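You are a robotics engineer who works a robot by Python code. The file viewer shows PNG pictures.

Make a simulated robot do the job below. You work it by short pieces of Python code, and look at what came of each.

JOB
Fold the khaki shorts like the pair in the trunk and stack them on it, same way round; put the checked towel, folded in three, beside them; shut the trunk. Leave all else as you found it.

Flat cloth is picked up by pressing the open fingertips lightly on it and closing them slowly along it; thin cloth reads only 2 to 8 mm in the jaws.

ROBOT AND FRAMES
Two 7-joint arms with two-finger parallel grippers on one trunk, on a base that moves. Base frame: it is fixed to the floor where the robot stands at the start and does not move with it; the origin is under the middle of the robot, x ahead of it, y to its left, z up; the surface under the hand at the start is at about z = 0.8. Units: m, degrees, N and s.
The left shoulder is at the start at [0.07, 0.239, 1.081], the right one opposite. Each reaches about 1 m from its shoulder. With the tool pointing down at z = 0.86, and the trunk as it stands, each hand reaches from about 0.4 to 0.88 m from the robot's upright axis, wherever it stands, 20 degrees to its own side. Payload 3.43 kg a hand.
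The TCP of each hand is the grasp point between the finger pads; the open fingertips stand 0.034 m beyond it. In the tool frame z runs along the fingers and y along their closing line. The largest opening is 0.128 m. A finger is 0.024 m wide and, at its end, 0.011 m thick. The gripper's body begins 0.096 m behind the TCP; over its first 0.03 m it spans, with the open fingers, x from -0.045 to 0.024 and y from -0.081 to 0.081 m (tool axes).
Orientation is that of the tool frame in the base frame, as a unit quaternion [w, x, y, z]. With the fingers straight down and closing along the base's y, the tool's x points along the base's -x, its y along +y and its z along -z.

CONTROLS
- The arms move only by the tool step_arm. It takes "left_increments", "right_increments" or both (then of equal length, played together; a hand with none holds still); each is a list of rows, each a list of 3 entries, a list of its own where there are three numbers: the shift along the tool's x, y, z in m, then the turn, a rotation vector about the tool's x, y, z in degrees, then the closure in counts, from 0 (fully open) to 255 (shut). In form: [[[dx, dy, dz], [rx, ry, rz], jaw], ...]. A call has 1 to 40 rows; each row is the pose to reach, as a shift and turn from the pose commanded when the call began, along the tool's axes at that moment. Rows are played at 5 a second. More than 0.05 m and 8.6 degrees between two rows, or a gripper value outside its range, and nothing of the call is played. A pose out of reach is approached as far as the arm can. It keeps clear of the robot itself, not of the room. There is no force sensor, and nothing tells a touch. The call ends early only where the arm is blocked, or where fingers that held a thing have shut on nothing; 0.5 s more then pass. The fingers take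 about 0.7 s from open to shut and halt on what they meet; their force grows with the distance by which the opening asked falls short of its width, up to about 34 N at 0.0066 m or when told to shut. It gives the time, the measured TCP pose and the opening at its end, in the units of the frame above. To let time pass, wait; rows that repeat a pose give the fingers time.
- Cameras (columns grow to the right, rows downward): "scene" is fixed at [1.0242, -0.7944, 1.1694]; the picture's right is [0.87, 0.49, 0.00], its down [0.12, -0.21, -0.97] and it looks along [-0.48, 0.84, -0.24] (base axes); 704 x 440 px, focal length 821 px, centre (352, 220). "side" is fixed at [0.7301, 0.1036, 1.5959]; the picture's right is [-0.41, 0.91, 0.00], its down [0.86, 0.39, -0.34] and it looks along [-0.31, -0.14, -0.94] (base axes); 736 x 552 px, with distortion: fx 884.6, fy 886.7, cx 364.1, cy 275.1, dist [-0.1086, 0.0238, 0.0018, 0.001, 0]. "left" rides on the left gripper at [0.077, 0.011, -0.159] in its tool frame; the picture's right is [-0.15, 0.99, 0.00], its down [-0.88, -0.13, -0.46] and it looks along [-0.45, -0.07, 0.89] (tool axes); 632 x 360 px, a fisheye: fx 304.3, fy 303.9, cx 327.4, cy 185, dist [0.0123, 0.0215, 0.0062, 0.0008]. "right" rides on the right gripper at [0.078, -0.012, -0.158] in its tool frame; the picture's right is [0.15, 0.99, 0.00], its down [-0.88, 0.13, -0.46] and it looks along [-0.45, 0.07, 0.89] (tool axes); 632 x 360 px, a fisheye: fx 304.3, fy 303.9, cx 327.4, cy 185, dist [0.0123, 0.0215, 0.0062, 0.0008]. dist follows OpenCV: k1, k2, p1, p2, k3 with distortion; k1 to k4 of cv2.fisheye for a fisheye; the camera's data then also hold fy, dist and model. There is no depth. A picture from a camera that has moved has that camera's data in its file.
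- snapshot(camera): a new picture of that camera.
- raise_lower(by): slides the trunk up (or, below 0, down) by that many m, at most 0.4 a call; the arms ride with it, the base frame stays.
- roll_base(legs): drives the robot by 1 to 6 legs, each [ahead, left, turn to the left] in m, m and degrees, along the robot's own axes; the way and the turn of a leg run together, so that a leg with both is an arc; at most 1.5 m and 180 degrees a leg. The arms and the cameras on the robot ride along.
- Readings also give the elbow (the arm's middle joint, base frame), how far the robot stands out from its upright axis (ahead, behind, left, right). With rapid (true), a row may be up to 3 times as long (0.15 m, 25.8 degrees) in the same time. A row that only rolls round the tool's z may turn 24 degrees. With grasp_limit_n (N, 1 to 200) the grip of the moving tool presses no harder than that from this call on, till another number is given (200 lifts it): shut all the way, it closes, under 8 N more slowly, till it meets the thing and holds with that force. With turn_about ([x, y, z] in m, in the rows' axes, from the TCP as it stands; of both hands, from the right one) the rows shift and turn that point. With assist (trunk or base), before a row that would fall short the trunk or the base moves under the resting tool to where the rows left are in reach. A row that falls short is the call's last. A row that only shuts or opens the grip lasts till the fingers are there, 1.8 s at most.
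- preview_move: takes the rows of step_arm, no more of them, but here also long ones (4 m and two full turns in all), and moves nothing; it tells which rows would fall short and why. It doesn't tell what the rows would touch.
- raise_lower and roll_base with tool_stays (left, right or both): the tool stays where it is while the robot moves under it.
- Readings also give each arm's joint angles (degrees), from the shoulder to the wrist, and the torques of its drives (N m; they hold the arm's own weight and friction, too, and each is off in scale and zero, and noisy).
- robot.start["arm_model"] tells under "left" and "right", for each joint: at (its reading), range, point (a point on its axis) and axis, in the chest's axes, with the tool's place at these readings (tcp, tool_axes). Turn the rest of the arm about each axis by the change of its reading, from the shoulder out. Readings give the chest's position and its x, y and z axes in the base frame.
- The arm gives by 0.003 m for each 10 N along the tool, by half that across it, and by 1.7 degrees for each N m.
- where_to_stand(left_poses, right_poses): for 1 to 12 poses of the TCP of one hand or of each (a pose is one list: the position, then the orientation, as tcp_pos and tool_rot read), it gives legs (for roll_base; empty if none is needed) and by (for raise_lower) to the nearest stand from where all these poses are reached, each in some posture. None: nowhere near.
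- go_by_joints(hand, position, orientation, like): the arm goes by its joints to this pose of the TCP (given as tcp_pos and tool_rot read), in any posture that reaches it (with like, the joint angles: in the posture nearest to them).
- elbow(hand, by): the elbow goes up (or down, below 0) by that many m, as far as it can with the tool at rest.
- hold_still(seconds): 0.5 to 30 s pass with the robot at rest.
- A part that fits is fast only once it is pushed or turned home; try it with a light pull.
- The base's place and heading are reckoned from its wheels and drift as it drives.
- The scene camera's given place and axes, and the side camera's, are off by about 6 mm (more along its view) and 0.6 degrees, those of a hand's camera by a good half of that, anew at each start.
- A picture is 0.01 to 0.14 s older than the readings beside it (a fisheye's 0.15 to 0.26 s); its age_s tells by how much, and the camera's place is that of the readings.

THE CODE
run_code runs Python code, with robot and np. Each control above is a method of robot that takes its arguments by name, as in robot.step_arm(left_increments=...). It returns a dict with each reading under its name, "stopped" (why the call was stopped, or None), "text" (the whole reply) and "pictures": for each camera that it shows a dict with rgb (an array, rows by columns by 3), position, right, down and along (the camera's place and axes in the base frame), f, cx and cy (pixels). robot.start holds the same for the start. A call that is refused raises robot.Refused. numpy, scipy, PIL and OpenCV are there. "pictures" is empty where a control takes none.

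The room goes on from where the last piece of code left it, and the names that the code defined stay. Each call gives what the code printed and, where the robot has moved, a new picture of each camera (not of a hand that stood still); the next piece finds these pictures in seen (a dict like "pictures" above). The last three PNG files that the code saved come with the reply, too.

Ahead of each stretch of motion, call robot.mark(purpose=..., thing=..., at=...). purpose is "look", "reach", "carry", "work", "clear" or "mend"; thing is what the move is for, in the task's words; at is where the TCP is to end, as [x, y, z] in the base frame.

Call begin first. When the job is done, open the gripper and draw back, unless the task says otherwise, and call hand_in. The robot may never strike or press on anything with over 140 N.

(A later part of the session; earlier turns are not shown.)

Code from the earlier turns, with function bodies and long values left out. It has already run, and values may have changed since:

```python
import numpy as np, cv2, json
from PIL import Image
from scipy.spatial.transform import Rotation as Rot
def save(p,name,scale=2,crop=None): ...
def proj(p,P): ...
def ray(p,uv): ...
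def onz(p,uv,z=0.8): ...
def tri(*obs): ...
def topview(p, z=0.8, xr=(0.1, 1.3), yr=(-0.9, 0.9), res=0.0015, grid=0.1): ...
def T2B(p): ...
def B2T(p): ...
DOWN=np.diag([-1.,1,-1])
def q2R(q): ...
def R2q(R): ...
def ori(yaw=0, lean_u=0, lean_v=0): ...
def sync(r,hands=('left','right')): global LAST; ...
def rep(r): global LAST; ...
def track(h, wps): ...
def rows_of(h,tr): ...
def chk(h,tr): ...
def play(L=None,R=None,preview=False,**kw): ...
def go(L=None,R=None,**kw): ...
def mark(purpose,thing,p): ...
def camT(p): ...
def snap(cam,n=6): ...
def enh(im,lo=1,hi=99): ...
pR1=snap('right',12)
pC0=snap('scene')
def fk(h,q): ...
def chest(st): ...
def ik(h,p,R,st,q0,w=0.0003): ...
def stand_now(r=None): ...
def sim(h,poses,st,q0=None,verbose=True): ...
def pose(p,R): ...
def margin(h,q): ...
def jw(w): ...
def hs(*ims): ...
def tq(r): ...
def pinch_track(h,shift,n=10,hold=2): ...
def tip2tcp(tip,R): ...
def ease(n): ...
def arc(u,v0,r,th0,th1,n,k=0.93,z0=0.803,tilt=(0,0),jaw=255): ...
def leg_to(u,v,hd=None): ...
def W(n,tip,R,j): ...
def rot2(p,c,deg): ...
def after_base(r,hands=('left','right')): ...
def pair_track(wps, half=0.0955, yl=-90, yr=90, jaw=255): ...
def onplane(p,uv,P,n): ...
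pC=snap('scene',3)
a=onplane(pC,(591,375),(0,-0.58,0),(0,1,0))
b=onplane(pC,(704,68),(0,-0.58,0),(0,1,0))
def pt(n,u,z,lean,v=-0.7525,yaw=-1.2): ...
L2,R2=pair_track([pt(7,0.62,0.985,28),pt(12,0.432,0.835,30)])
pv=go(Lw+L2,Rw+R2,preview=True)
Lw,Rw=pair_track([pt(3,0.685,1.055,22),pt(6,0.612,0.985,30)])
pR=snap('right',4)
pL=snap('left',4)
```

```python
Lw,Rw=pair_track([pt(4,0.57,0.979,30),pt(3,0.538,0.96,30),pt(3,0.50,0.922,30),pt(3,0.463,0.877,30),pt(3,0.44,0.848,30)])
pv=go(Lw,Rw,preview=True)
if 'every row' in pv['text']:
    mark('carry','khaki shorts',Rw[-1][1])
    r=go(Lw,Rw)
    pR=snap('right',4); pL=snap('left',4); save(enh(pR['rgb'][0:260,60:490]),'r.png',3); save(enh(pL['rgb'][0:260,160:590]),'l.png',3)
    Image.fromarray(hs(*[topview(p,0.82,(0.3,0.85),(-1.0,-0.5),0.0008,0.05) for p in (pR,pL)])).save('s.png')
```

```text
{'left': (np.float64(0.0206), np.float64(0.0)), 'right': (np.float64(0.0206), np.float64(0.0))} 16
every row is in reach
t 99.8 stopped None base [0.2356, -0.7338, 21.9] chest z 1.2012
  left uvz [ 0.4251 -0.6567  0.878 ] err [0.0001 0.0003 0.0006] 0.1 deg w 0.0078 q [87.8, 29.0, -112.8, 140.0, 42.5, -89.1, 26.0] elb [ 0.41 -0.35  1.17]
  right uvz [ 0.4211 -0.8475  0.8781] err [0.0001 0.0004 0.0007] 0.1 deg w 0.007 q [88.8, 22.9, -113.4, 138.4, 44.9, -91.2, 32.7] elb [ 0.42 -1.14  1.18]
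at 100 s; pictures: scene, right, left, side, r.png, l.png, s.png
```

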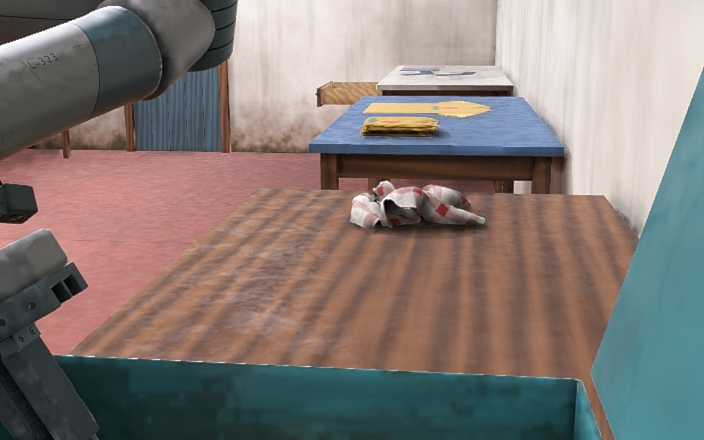

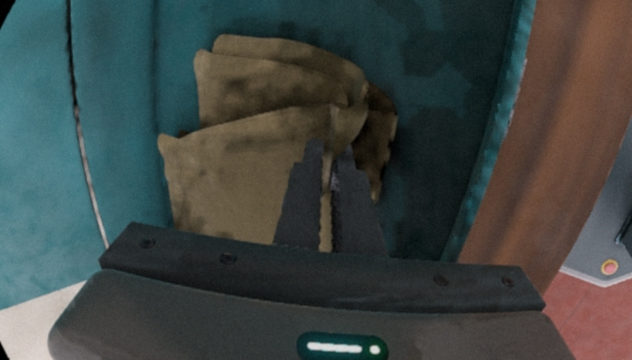

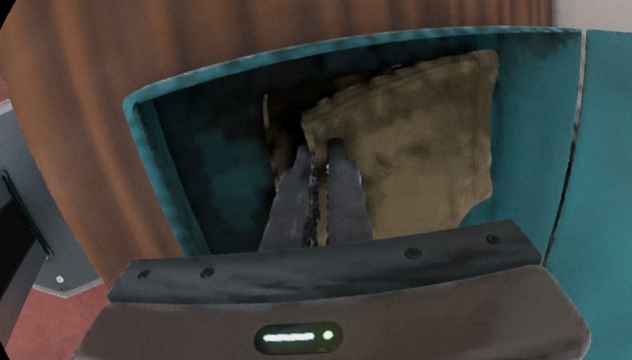

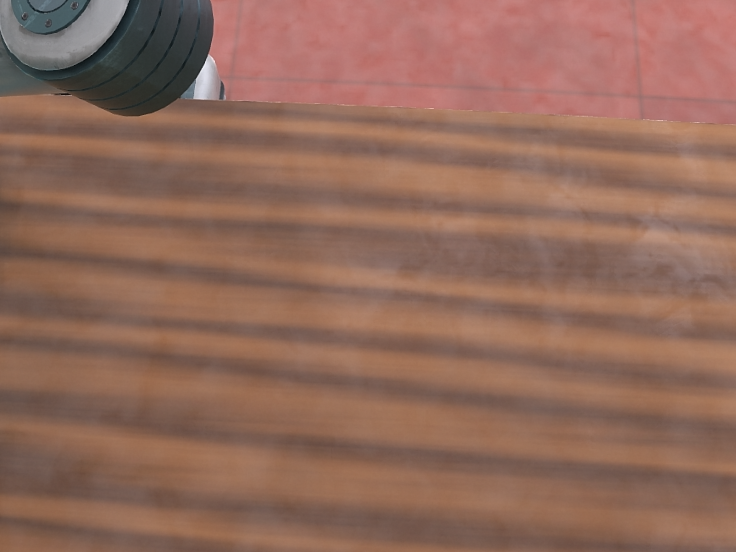

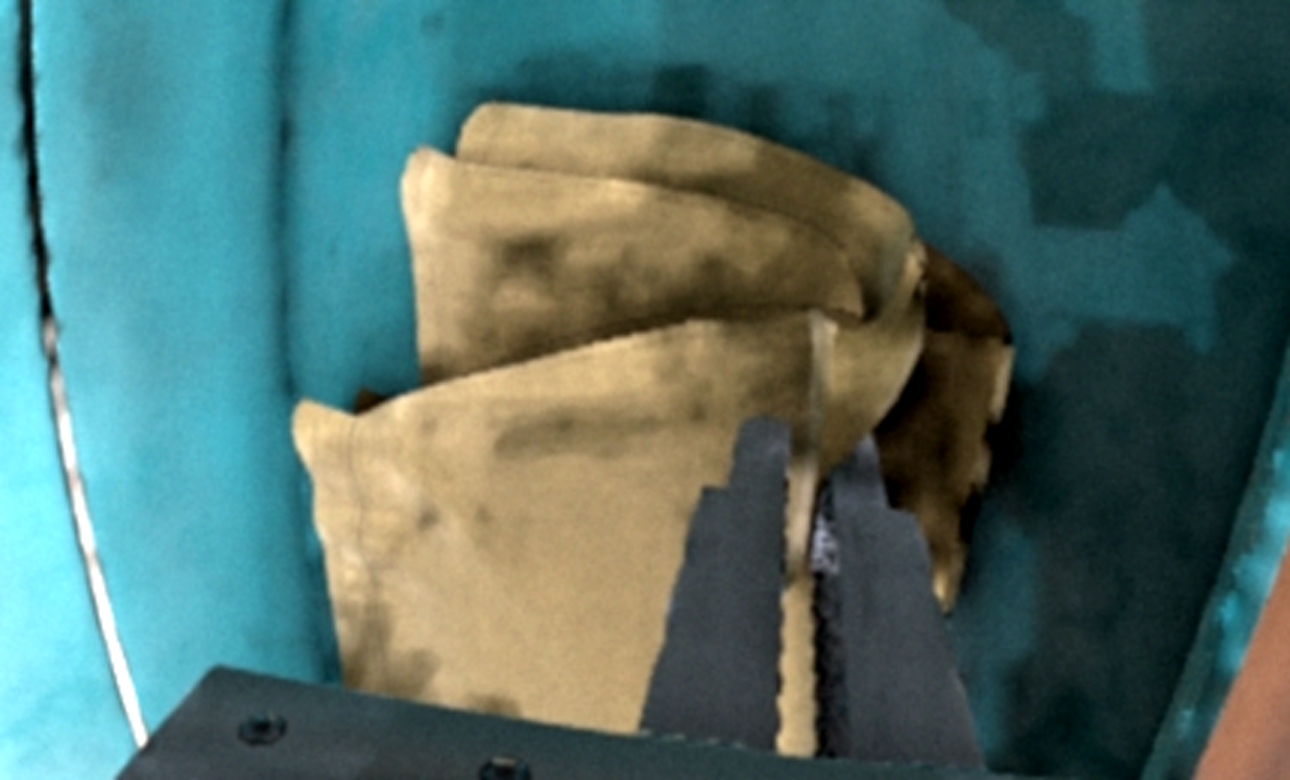

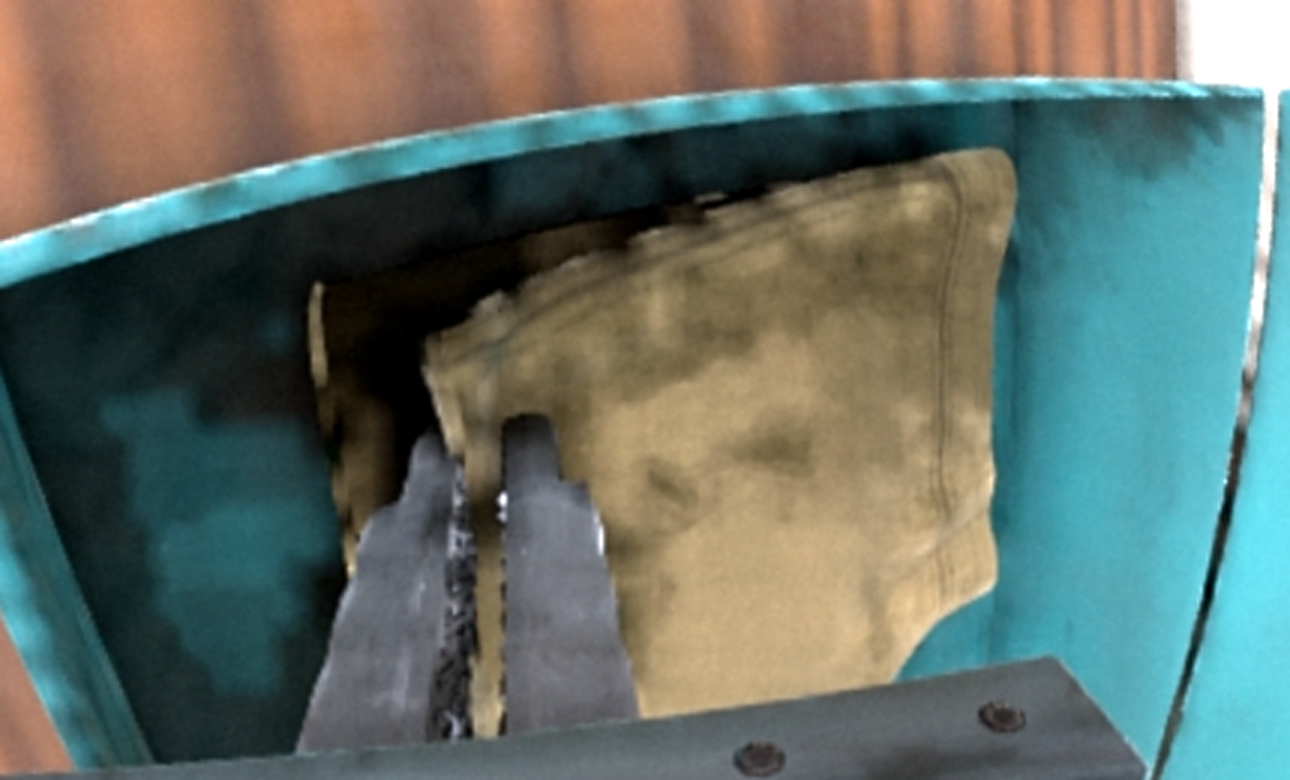

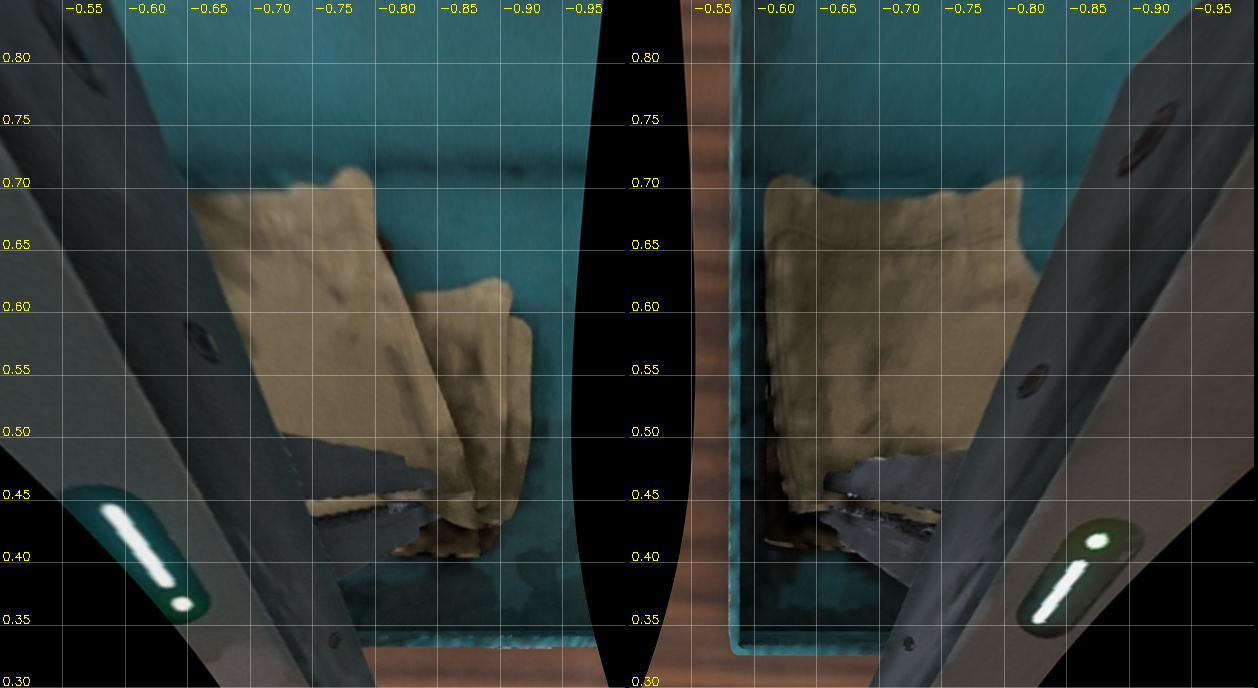

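```python
Lw,Rw=pair_track([pt(2,0.434,0.842,27),pt(4,0.432,0.843,20),pt(4,0.418,0.885,15),pt(7,0.46,1.02,0)])
js=[255,jw(0.028),jw(0.03),jw(0.07)]
Lw=[(n,p,R,j) for (n,p,R,_),j in zip(Lw,js)]; Rw=[(n,p,R,j) for (n,p,R,_),j in zip(Rw,js)]
pv=go(Lw,Rw,preview=True)
if 'every row' in pv['text']:
    mark('clear','khaki shorts',Rw[-1][1])
    r=go(Lw,Rw)
    pR=snap('right',4); pL=snap('left',4); save(enh(pR['rgb'][0:260,100:530]),'r.png',3); save(enh(pL['rgb'][0:260,160:590]),'l.png',3)
    Image.fromarray(hs(*[topview(p,0.825,(0.3,0.85),(-1.0,-0.5),0.0008,0.05) for p in (pR,pL)])).save('s.png')
```

```text
{'left': (np.float64(0.0275), np.float64(2.1)), 'right': (np.float64(0.0275), np.float64(2.1))} 17
every row is in reach
t 104.4 stopped None base [0.2356, -0.7338, 21.9] chest z 1.2015
  left uvz [ 0.462  -0.6565  1.0534] err [-0.      0.0005 -0.0006] 0.2 deg w 0.0694 q [106.3, 32.0, -96.0, 116.0, 103.4, -86.3, -8.5] elb [ 0.38 -0.33  1.3 ]
  right uvz [ 0.4583 -0.8478  1.0536] err [ 0.0003  0.0001 -0.0004] 0.2 deg w 0.0698 q [105.7, 28.6, -95.1, 115.3, 103.3, -86.3, -3.0] elb [ 0.4  -1.18  1.3 ]
at 104 s; pictures: scene, right, left, side, r.png, l.png, s.png
```

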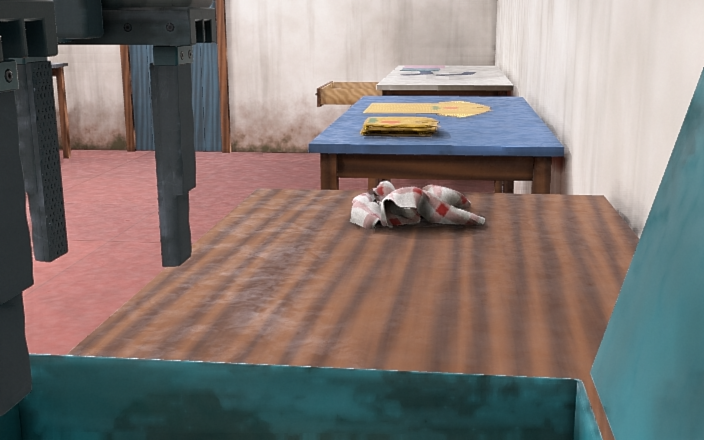

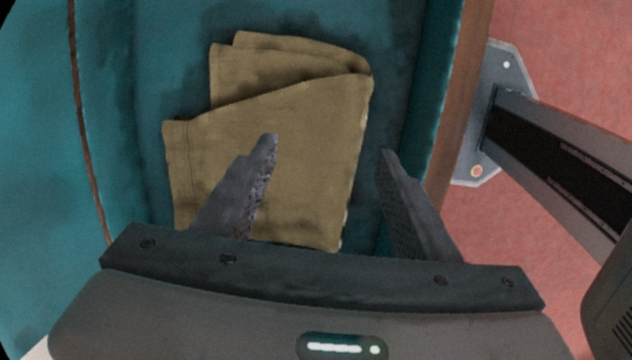

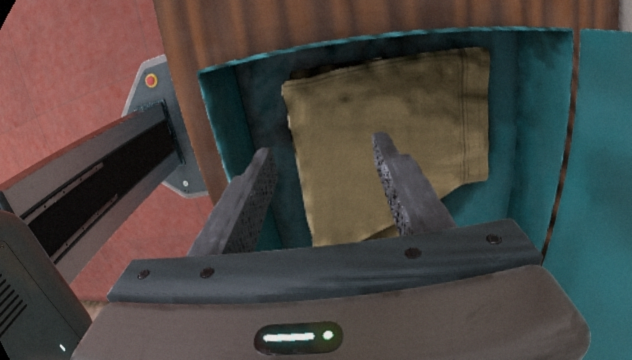

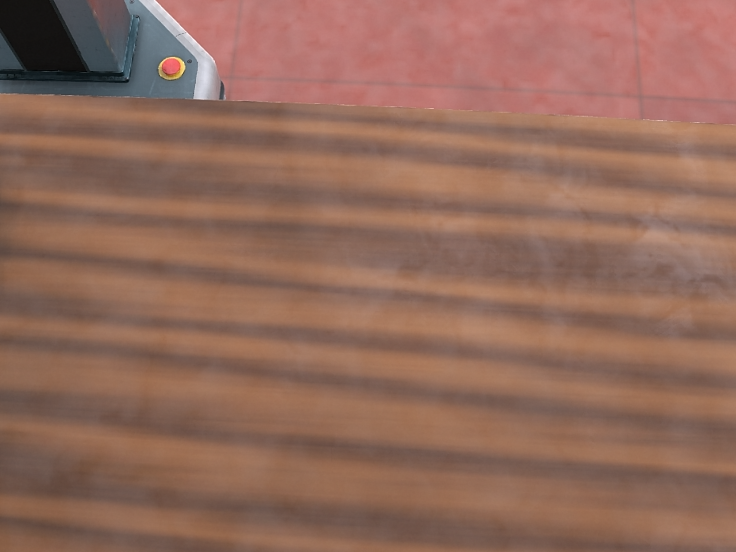

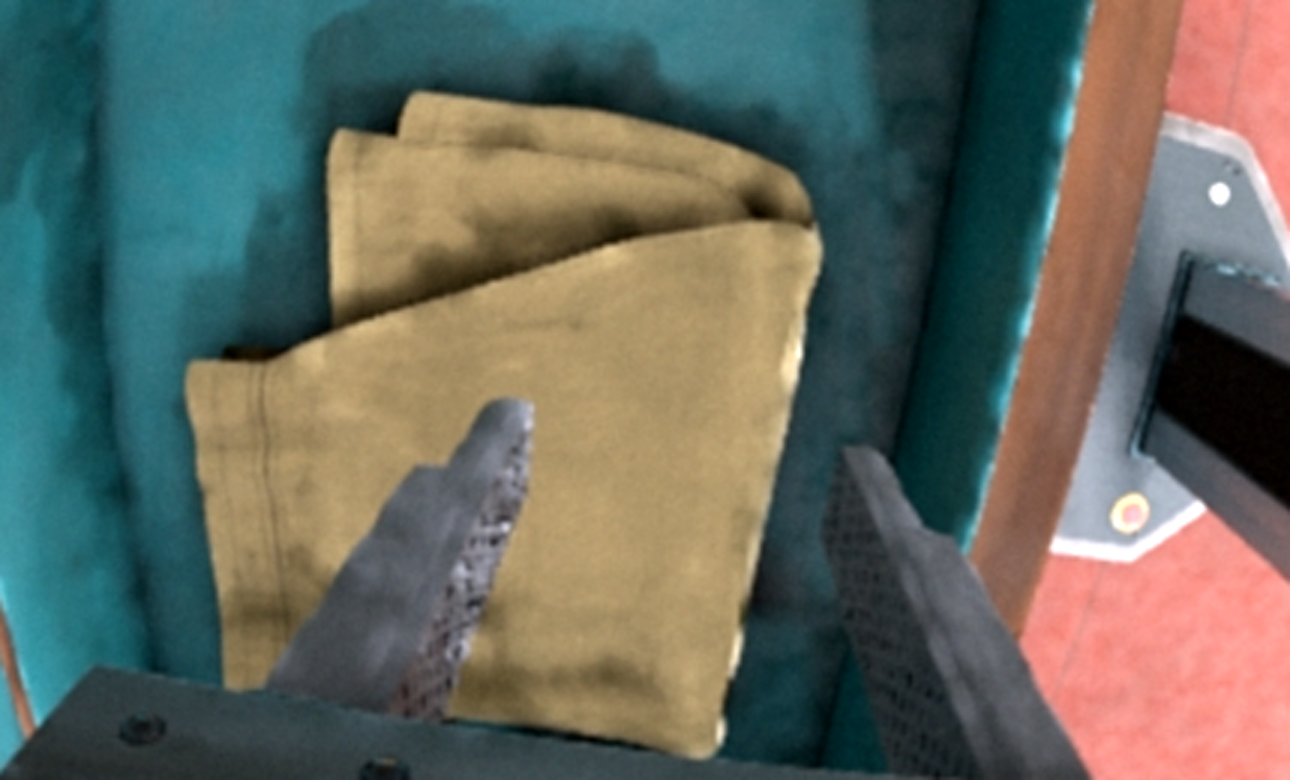

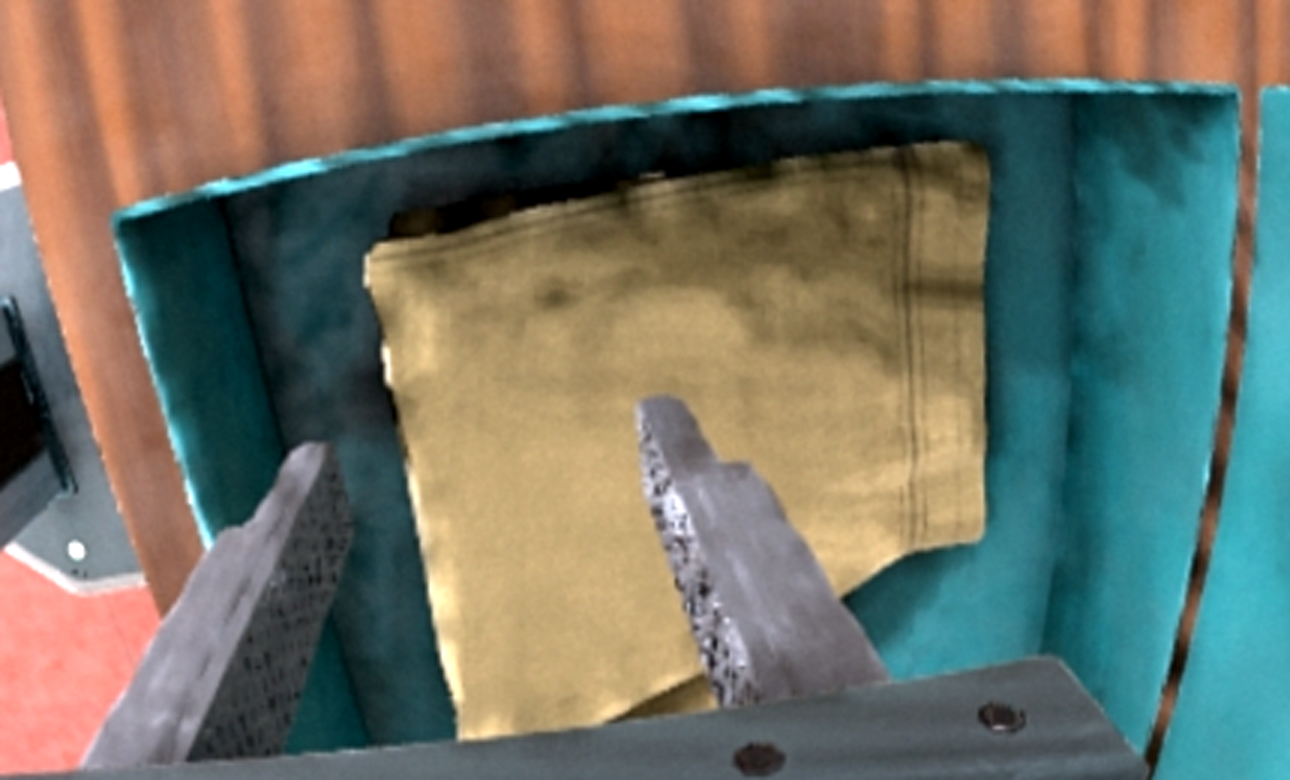

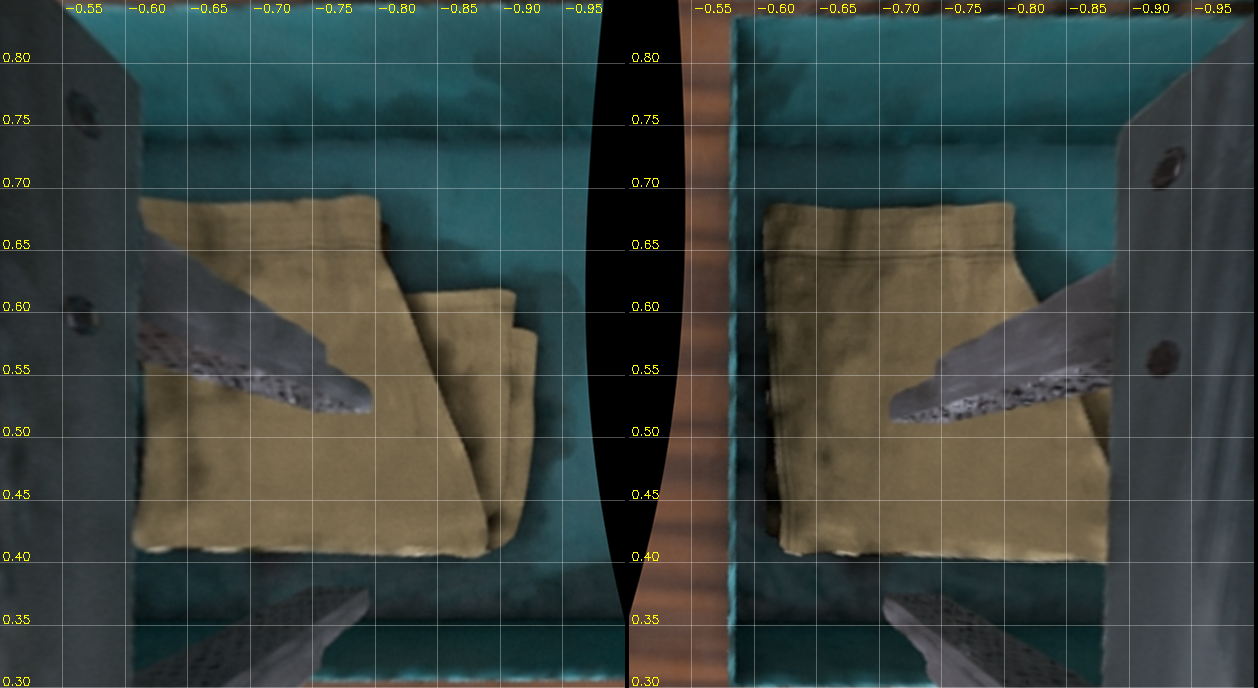

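```python
pRs,pLs=pR,pL
save(pC0,'c.png',7,(335,165,505,240))
Lw=[(15,(0.47,-0.42,1.03),ori(0),jw(0.07))]; Rw=[(15,(0.47,-0.90,1.06),ori(0),jw(0.07))]
pv=go(Lw,Rw,preview=True)
if 'every row' in pv['text']:
    mark('reach','checked towel',(0.50,0.35,1.03))
    r=go(Lw,Rw)
    r=robot.roll_base(legs=[leg_to(-0.03,0.0,0)]); after_base(r)
    pL=snap('left',6); pR=snap('right',4)
    save(pL,'l.png',4,(170,20,490,260))
    Image.fromarray(topview(pL,0.83,(0.35,0.8),(0.1,0.6),0.0005,0.05)).save('s.png')
```

```text
{'left': (np.float64(0.0198), np.float64(7.6)), 'right': (np.float64(0.0045), np.float64(7.4))} 15
every row is in reach
t 108.6 stopped None base [0.2356, -0.7338, 21.9] chest z 1.2013
  left uvz [ 0.4698 -0.4199  1.0298] err [-0.0002  0.0001 -0.0002] 0.3 deg w 0.0694 q [109.8, 61.0, -104.8, 116.5, 99.3, -88.0, 53.8] elb [ 0.24 -0.17  1.27]
  right uvz [ 0.4697 -0.8991  1.0601] err [-0.0003  0.0009  0.0001] 0.2 deg w 0.0698 q [112.0, 34.4, -102.9, 115.5, 106.3, -82.4, 78.3] elb [ 0.37 -1.22  1.33]
t 113.2 stopped None base [-0.0247, -0.011, 21.2] chest z 1.2013
  left uvz [0.4982 0.343  1.0296] err [0. 0. 0.] 0.0 deg w 0.0694 q [109.8, 61.0, -104.8, 116.5, 99.3, -88.0, 53.8] elb [0.27 0.6  1.27]
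  right uvz [ 0.4945 -0.1363  1.0602] err [0. 0. 0.] 0.0 deg w 0.0698 q [112.0, 34.4, -102.9, 115.5, 106.3, -82.4, 78.3] elb [ 0.39 -0.46  1.33]
at 113 s; pictures: scene, right, left, side, c.png, l.png, s.png
```

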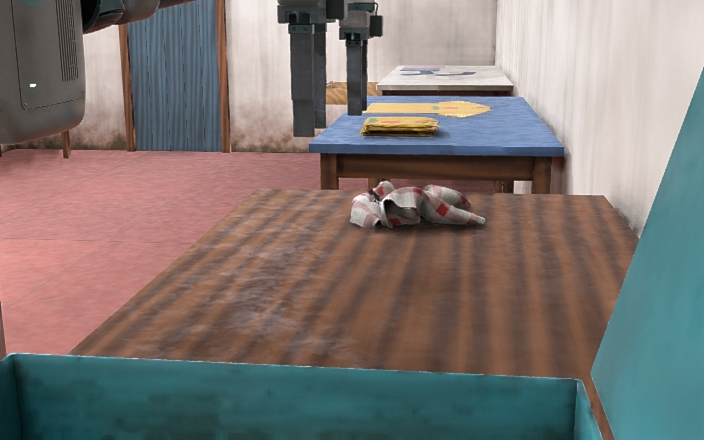

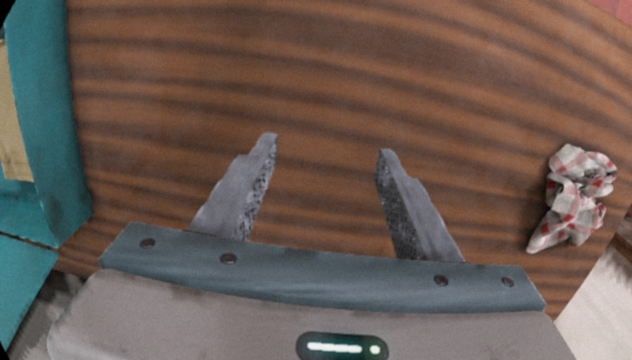

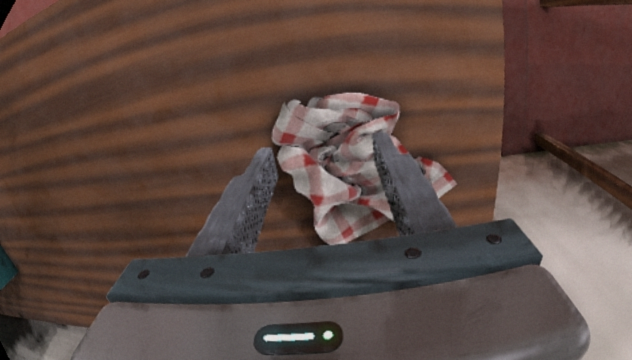

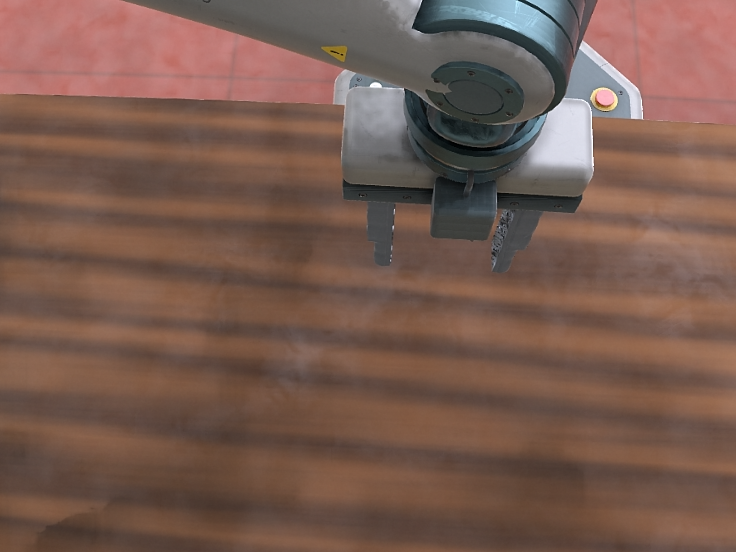

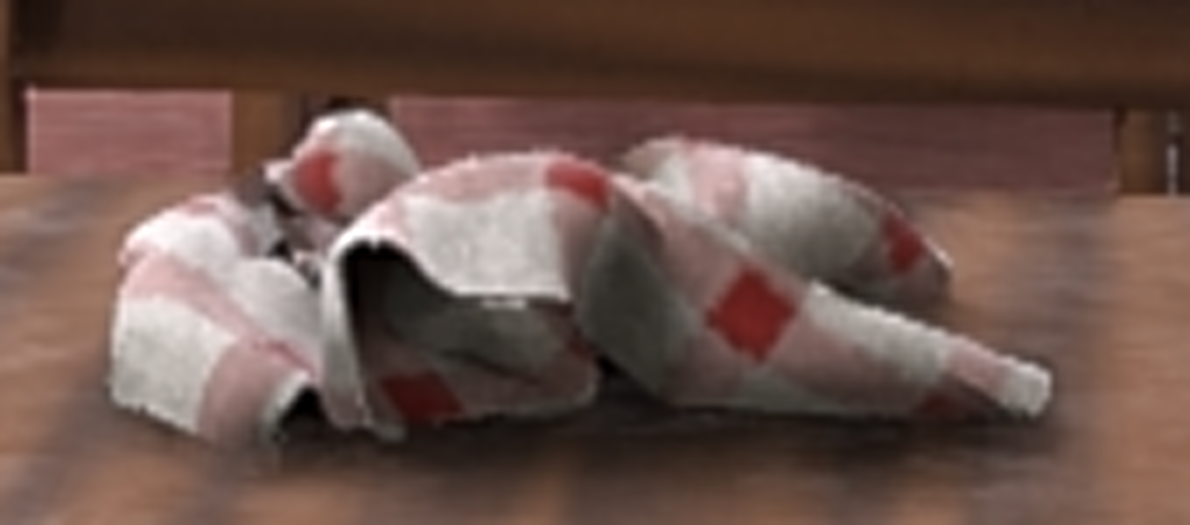

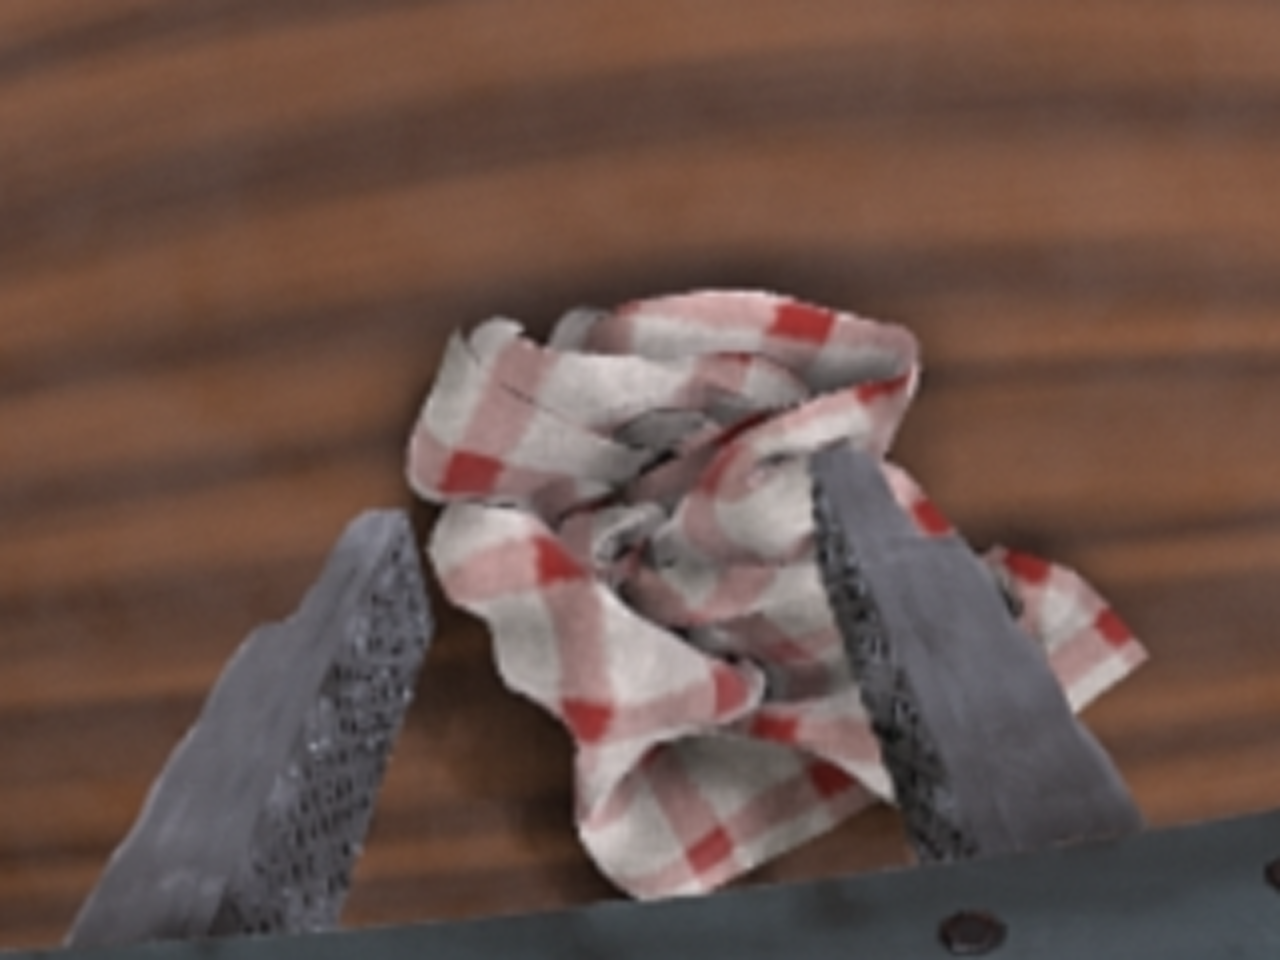

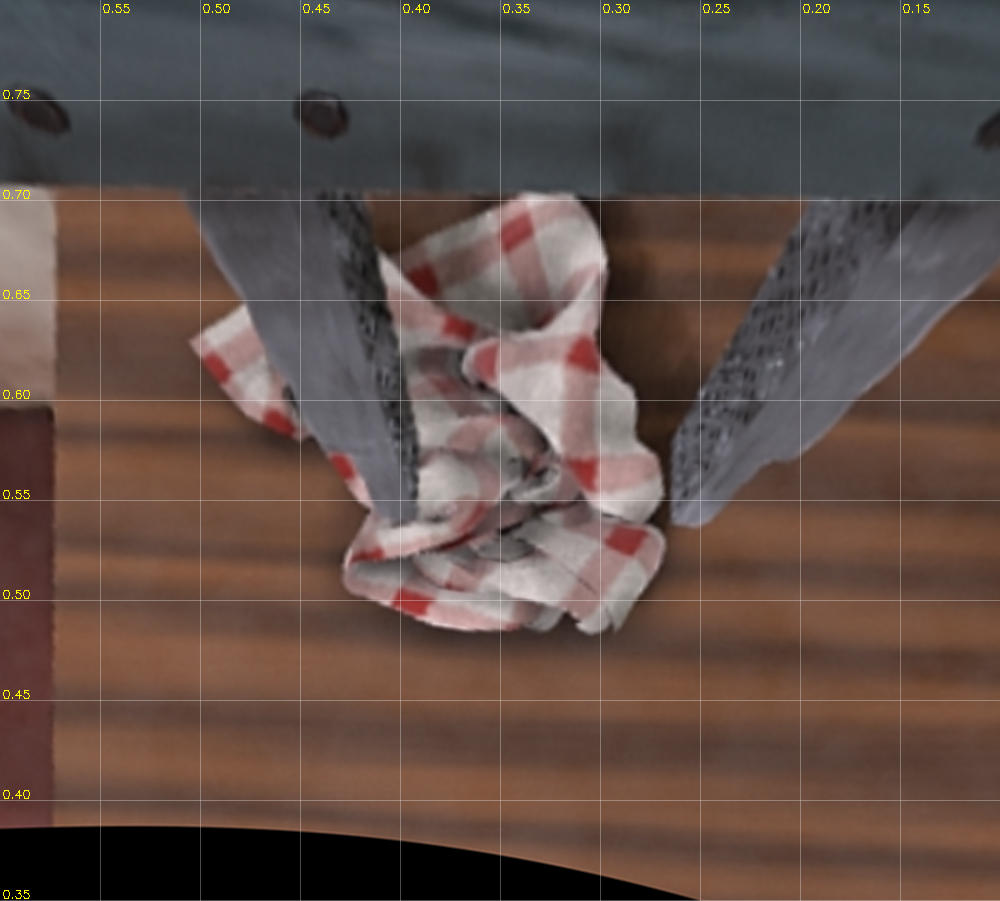

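```python
pLt0,pRt0=pL,pR
print(onz(pL,(456.5,184),0.802),onz(pL,(456.5,184),0.82),tri((pL,(456.5,184)),(pR,(606,207))))
Lw=[(16,(0.635,0.485,0.93),ori(-101),jw(0.05))]
pv=go(Lw,preview=True)
if 'every row' in pv['text']:
    mark('reach','checked towel, corner',Lw[-1][1])
    r=go(Lw)
    pL=snap('left',6)
    save(pL,'l.png',4,(170,20,490,260))
    Image.fromarray(topview(pL,0.803,(0.5,0.8),(0.3,0.6),0.0004,0.02)).save('s.png')
```

```text
[0.6464 0.5171 0.802 ] [0.6358 0.5095 0.82  ] (array([0.6191, 0.5081, 0.8054]), [0.0219, 0.0219])
{'left': (np.float64(0.0172), np.float64(7.8))} 16
every row is in reach
t 117.6 stopped None base [-0.0247, -0.011, 21.2] chest z 1.2008
  left uvz [0.6343 0.4856 0.9304] err [-0.0007  0.0006  0.0004] 0.2 deg w 0.0507 q [95.2, 56.5, -103.7, 78.6, 94.6, -81.4, -79.3] elb [0.31 0.58 1.22]
  right uvz [ 0.4944 -0.1366  1.0602] err [-0.     -0.0003  0.    ] 0.1 deg w 0.0698 q [112.1, 34.4, -102.9, 115.6, 106.3, -82.4, 78.3] elb [ 0.39 -0.46  1.33]
at 118 s; pictures: scene, left, side, l.png, s.png
```

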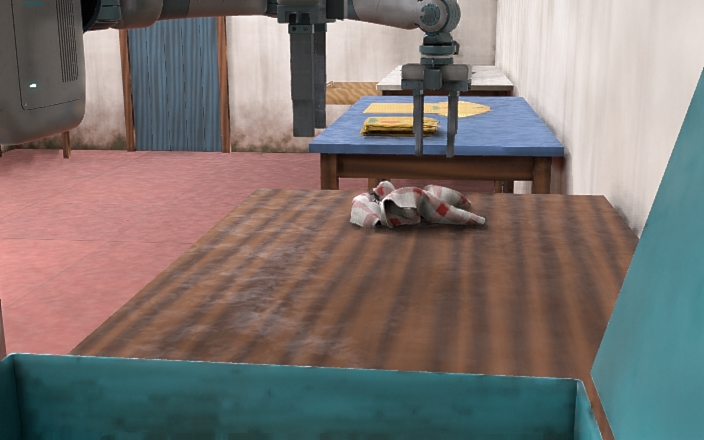

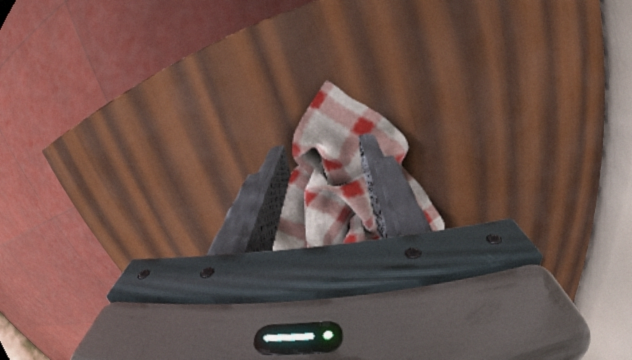

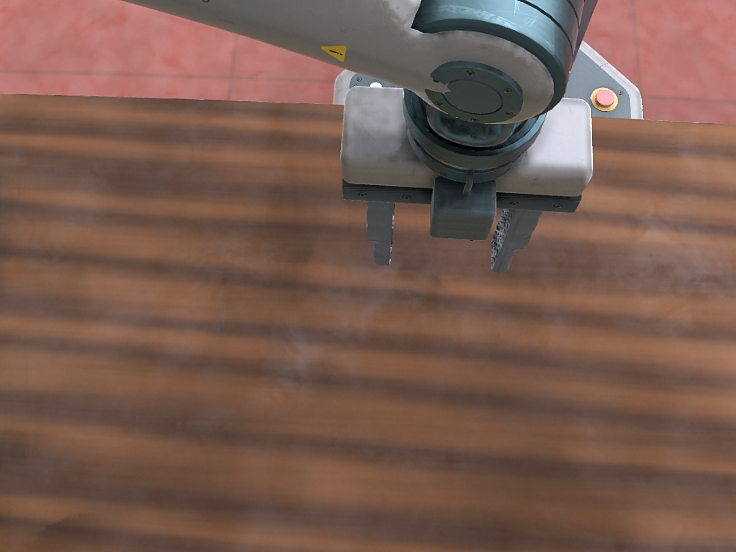

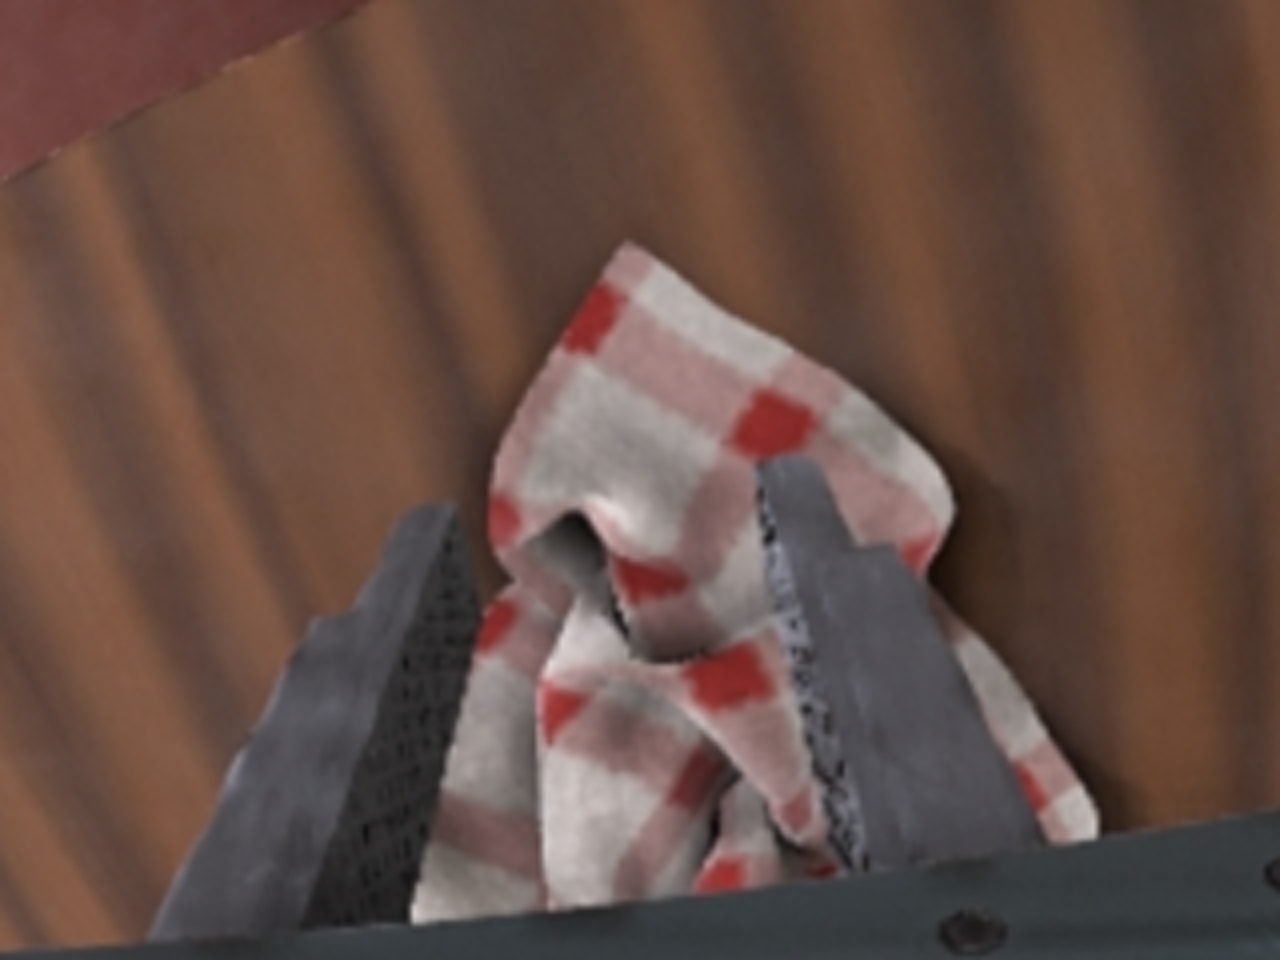

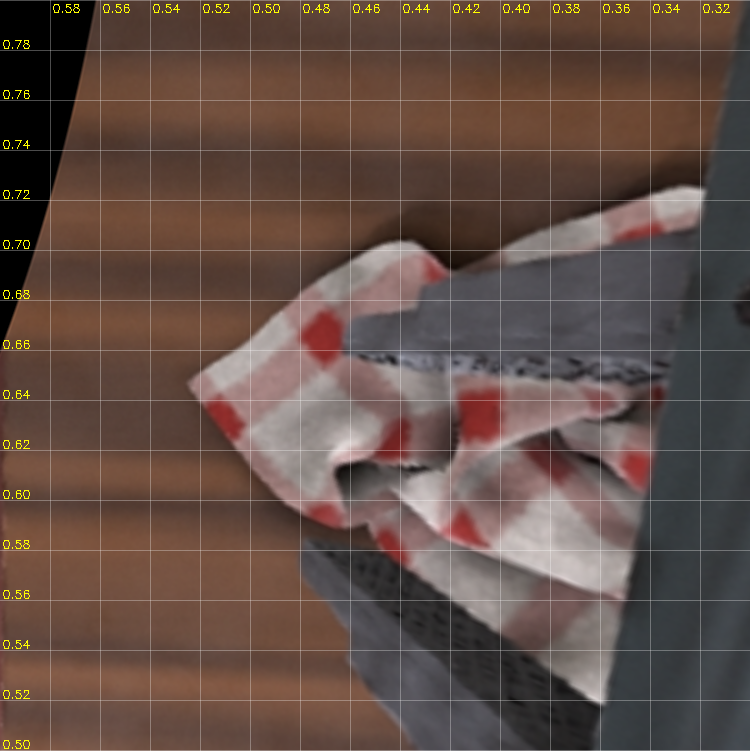

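```python
print(tri((pLt0,(456.5,184)),(pL,(327,80))))
Lw=[(4,(0.644,0.496,0.865),ori(-97),jw(0.036)),(4,(0.644,0.496,0.8315),None,jw(0.036))]
mark('reach','checked towel, corner',Lw[-1][1])
r=go(Lw); tq(r)
pa=snap('left',2)
if r['left_tcp_pos'][2]>0.8335:
    mark('work','checked towel, pinch the corner',Lw[-1][1])
    r=play(pinch_track('left',(0,0,0),n=8))
pL=snap('left',3)
save(hs(pa['rgb'][60:260,220:440],pL['rgb'][60:260,220:440]),'l.png',3)
```

```text
(array([0.6488, 0.5219, 0.795 ]), [0.0025, 0.0025])
t 119.7 stopped None base [-0.0247, -0.011, 21.2] chest z 1.2023
  left uvz [0.6437 0.4965 0.8357] err [-0.0003  0.0005  0.0042] 0.2 deg w 0.0355 q [87.2, 53.4, -106.9, 71.4, 94.8, -71.1, -79.4] elb [0.33 0.56 1.18]
  right uvz [ 0.4938 -0.1369  1.0603] err [-0.0007 -0.0006  0.0001] 0.2 deg w 0.0698 q [112.0, 34.4, -102.9, 115.6, 106.2, -82.3, 78.3] elb [ 0.39 -0.46  1.34]
   tq [21.8, -0.82, 5.83, -0.61, 0.25, 0.38, -0.19] [22.79, -1.24, 7.93, -4.57, 0.17, -0.05, -0.41]
t 127.8 stopped None base [-0.0247, -0.011, 21.2] chest z 1.2021
  left uvz [0.6441 0.4954 0.8358] err [ 0.0001 -0.0006  0.0043] 0.4 deg w 0.0016 q [87.2, 53.5, -106.8, 71.7, 94.5, -71.0, -79.1] elb [0.33 0.56 1.18]
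  right uvz [ 0.494  -0.1372  1.0603] err [-0.0005 -0.0009  0.0001] 0.1 deg w 0.0698 q [112.0, 34.4, -102.9, 115.6, 106.2, -82.3, 78.3] elb [ 0.39 -0.46  1.34]
at 128 s; pictures: scene, left, side, l.png
```

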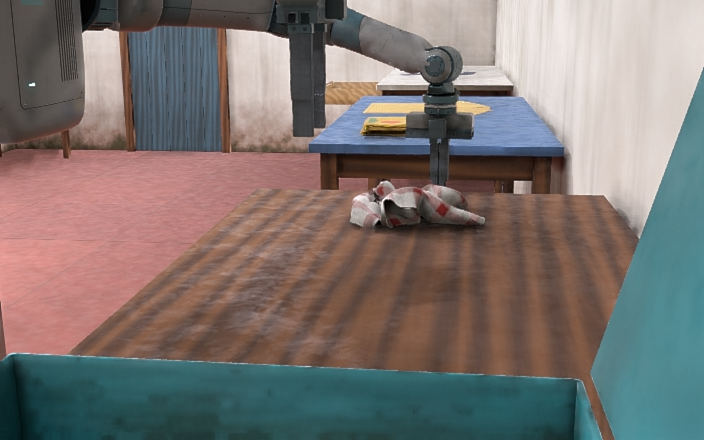

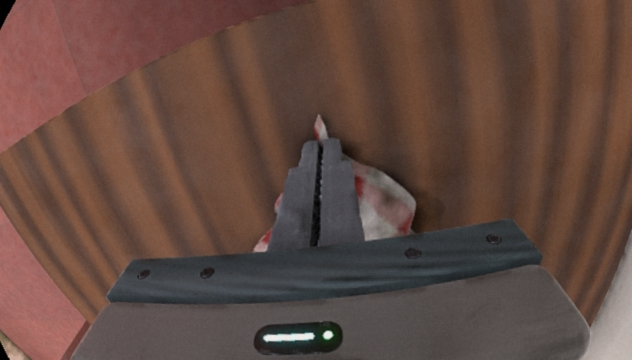

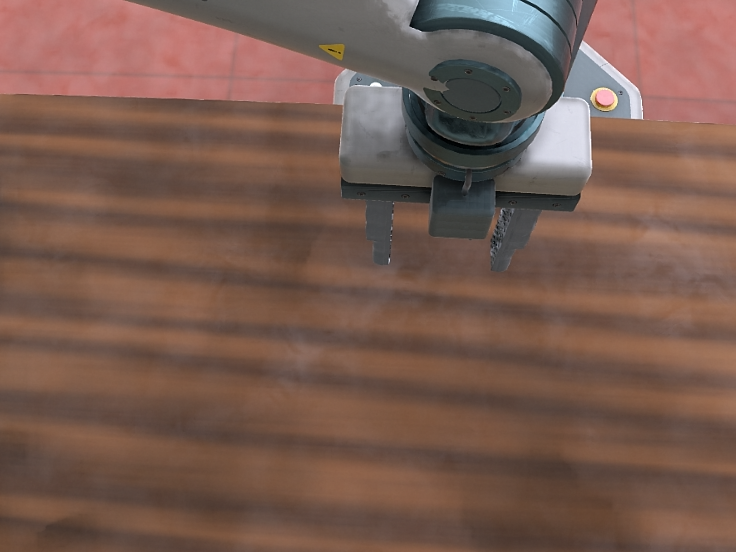

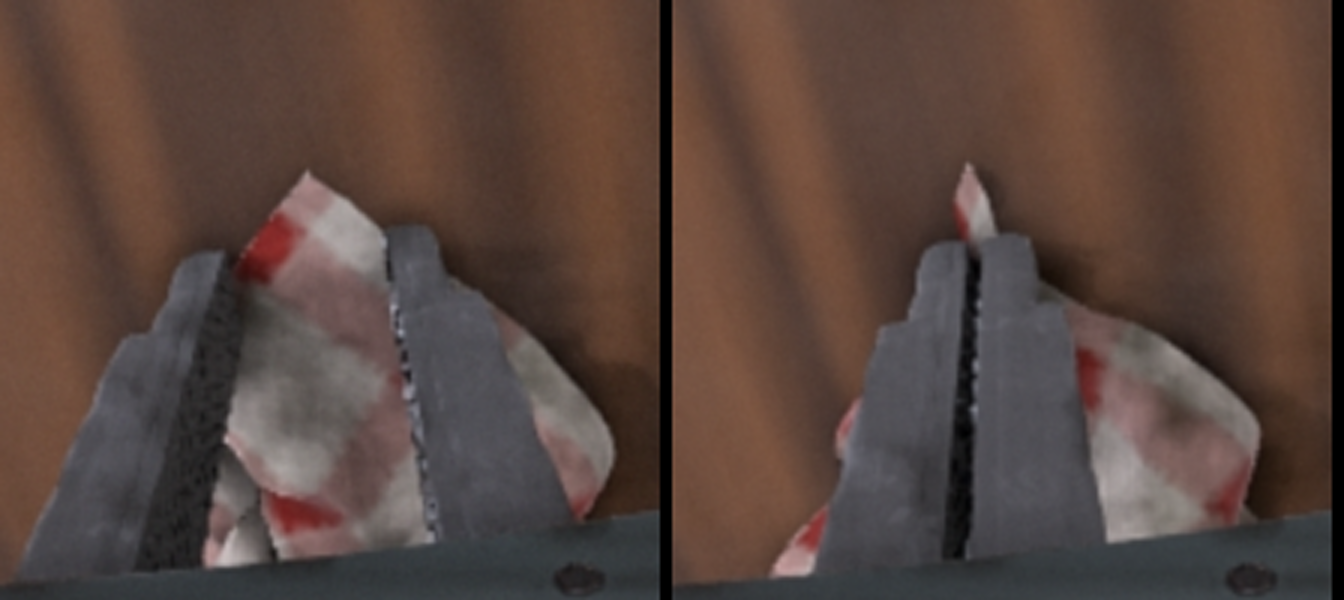

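```python
def aim(az,el,roll=0):
    # fingers point at azimuth az (0=+u, 90=+v), el below level; camera side up; roll about the fingers
    return Rot.from_euler('z',az,degrees=True).as_matrix()@Rot.from_euler('y',el-90,degrees=True).as_matrix()@DOWN@Rot.from_euler('z',roll,degrees=True).as_matrix()
print(aim(-97,90).round(2),ori(-97).round(2))
st=stand_now()
Lw=[W(5,(0.63,0.46,0.93),aim(-92,82),255),W(8,(0.58,0.33,1.15),aim(-78,55),255),W(11,(0.54,0.08,1.42),aim(-60,20),255)]
Rw=[W(22,(0.48,-0.24,1.10),aim(60,15),jw(0.06))]
sim('left',[(w[1],w[2]) for w in Lw],st); sim('right',[(t[0],t[1]) for t in track('right',Rw)[3::6]],st)
pv=go(Lw,Rw,preview=True)
```

```text
[[ 0.12  0.99  0.  ]
 [ 0.99 -0.12  0.  ]
 [ 0.    0.   -1.  ]] [[ 0.12  0.99  0.  ]
 [ 0.99 -0.12  0.  ]
 [ 0.    0.   -1.  ]]
left [0.63  0.465 0.964] err 0.000 [  97.   57. -103.   77.  103.  -82.  -73.] elb [0.3  0.58 1.23] wr [0.63 0.5  1.2 ]
left [0.576 0.349 1.178] err 0.000 [110.  65. -92.  92. 125. -82. -47.] elb [0.25 0.61 1.28] wr [0.55 0.48 1.37]
left [0.524 0.108 1.432] err 0.000 [126.  55. -85. 113. 116. -43.   8.] elb [0.27 0.57 1.37] wr [0.41 0.3  1.51]
right [ 0.49  -0.154  1.067] err 0.000 [ 112.   41. -101.  123.   98.  -77.   74.] elb [ 0.36 -0.5   1.33] wr [ 0.46 -0.18  1.3 ]
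right [ 0.481 -0.195  1.082] err 0.000 [109.  61. -99. 137.  82. -61.  58.] elb [ 0.26 -0.6   1.28] wr [ 0.38 -0.28  1.28]
right [ 0.471 -0.238  1.098] err 0.000 [ 103.   81. -101.  139.   84.  -31.   18.] elb [ 0.13 -0.66  1.22] wr [ 0.34 -0.4   1.22]
right [ 0.464 -0.268  1.109] err 0.000 [  94.   89. -100.  131.  143.  -20.  -60.] elb [ 0.08 -0.67  1.2 ] wr [ 0.35 -0.47  1.17]
{'left': (np.float64(0.0337), np.float64(3.8)), 'right': (np.float64(0.0082), np.float64(5.3))} 24
every row is in reach
at 128 s; pictures: scene, side
```

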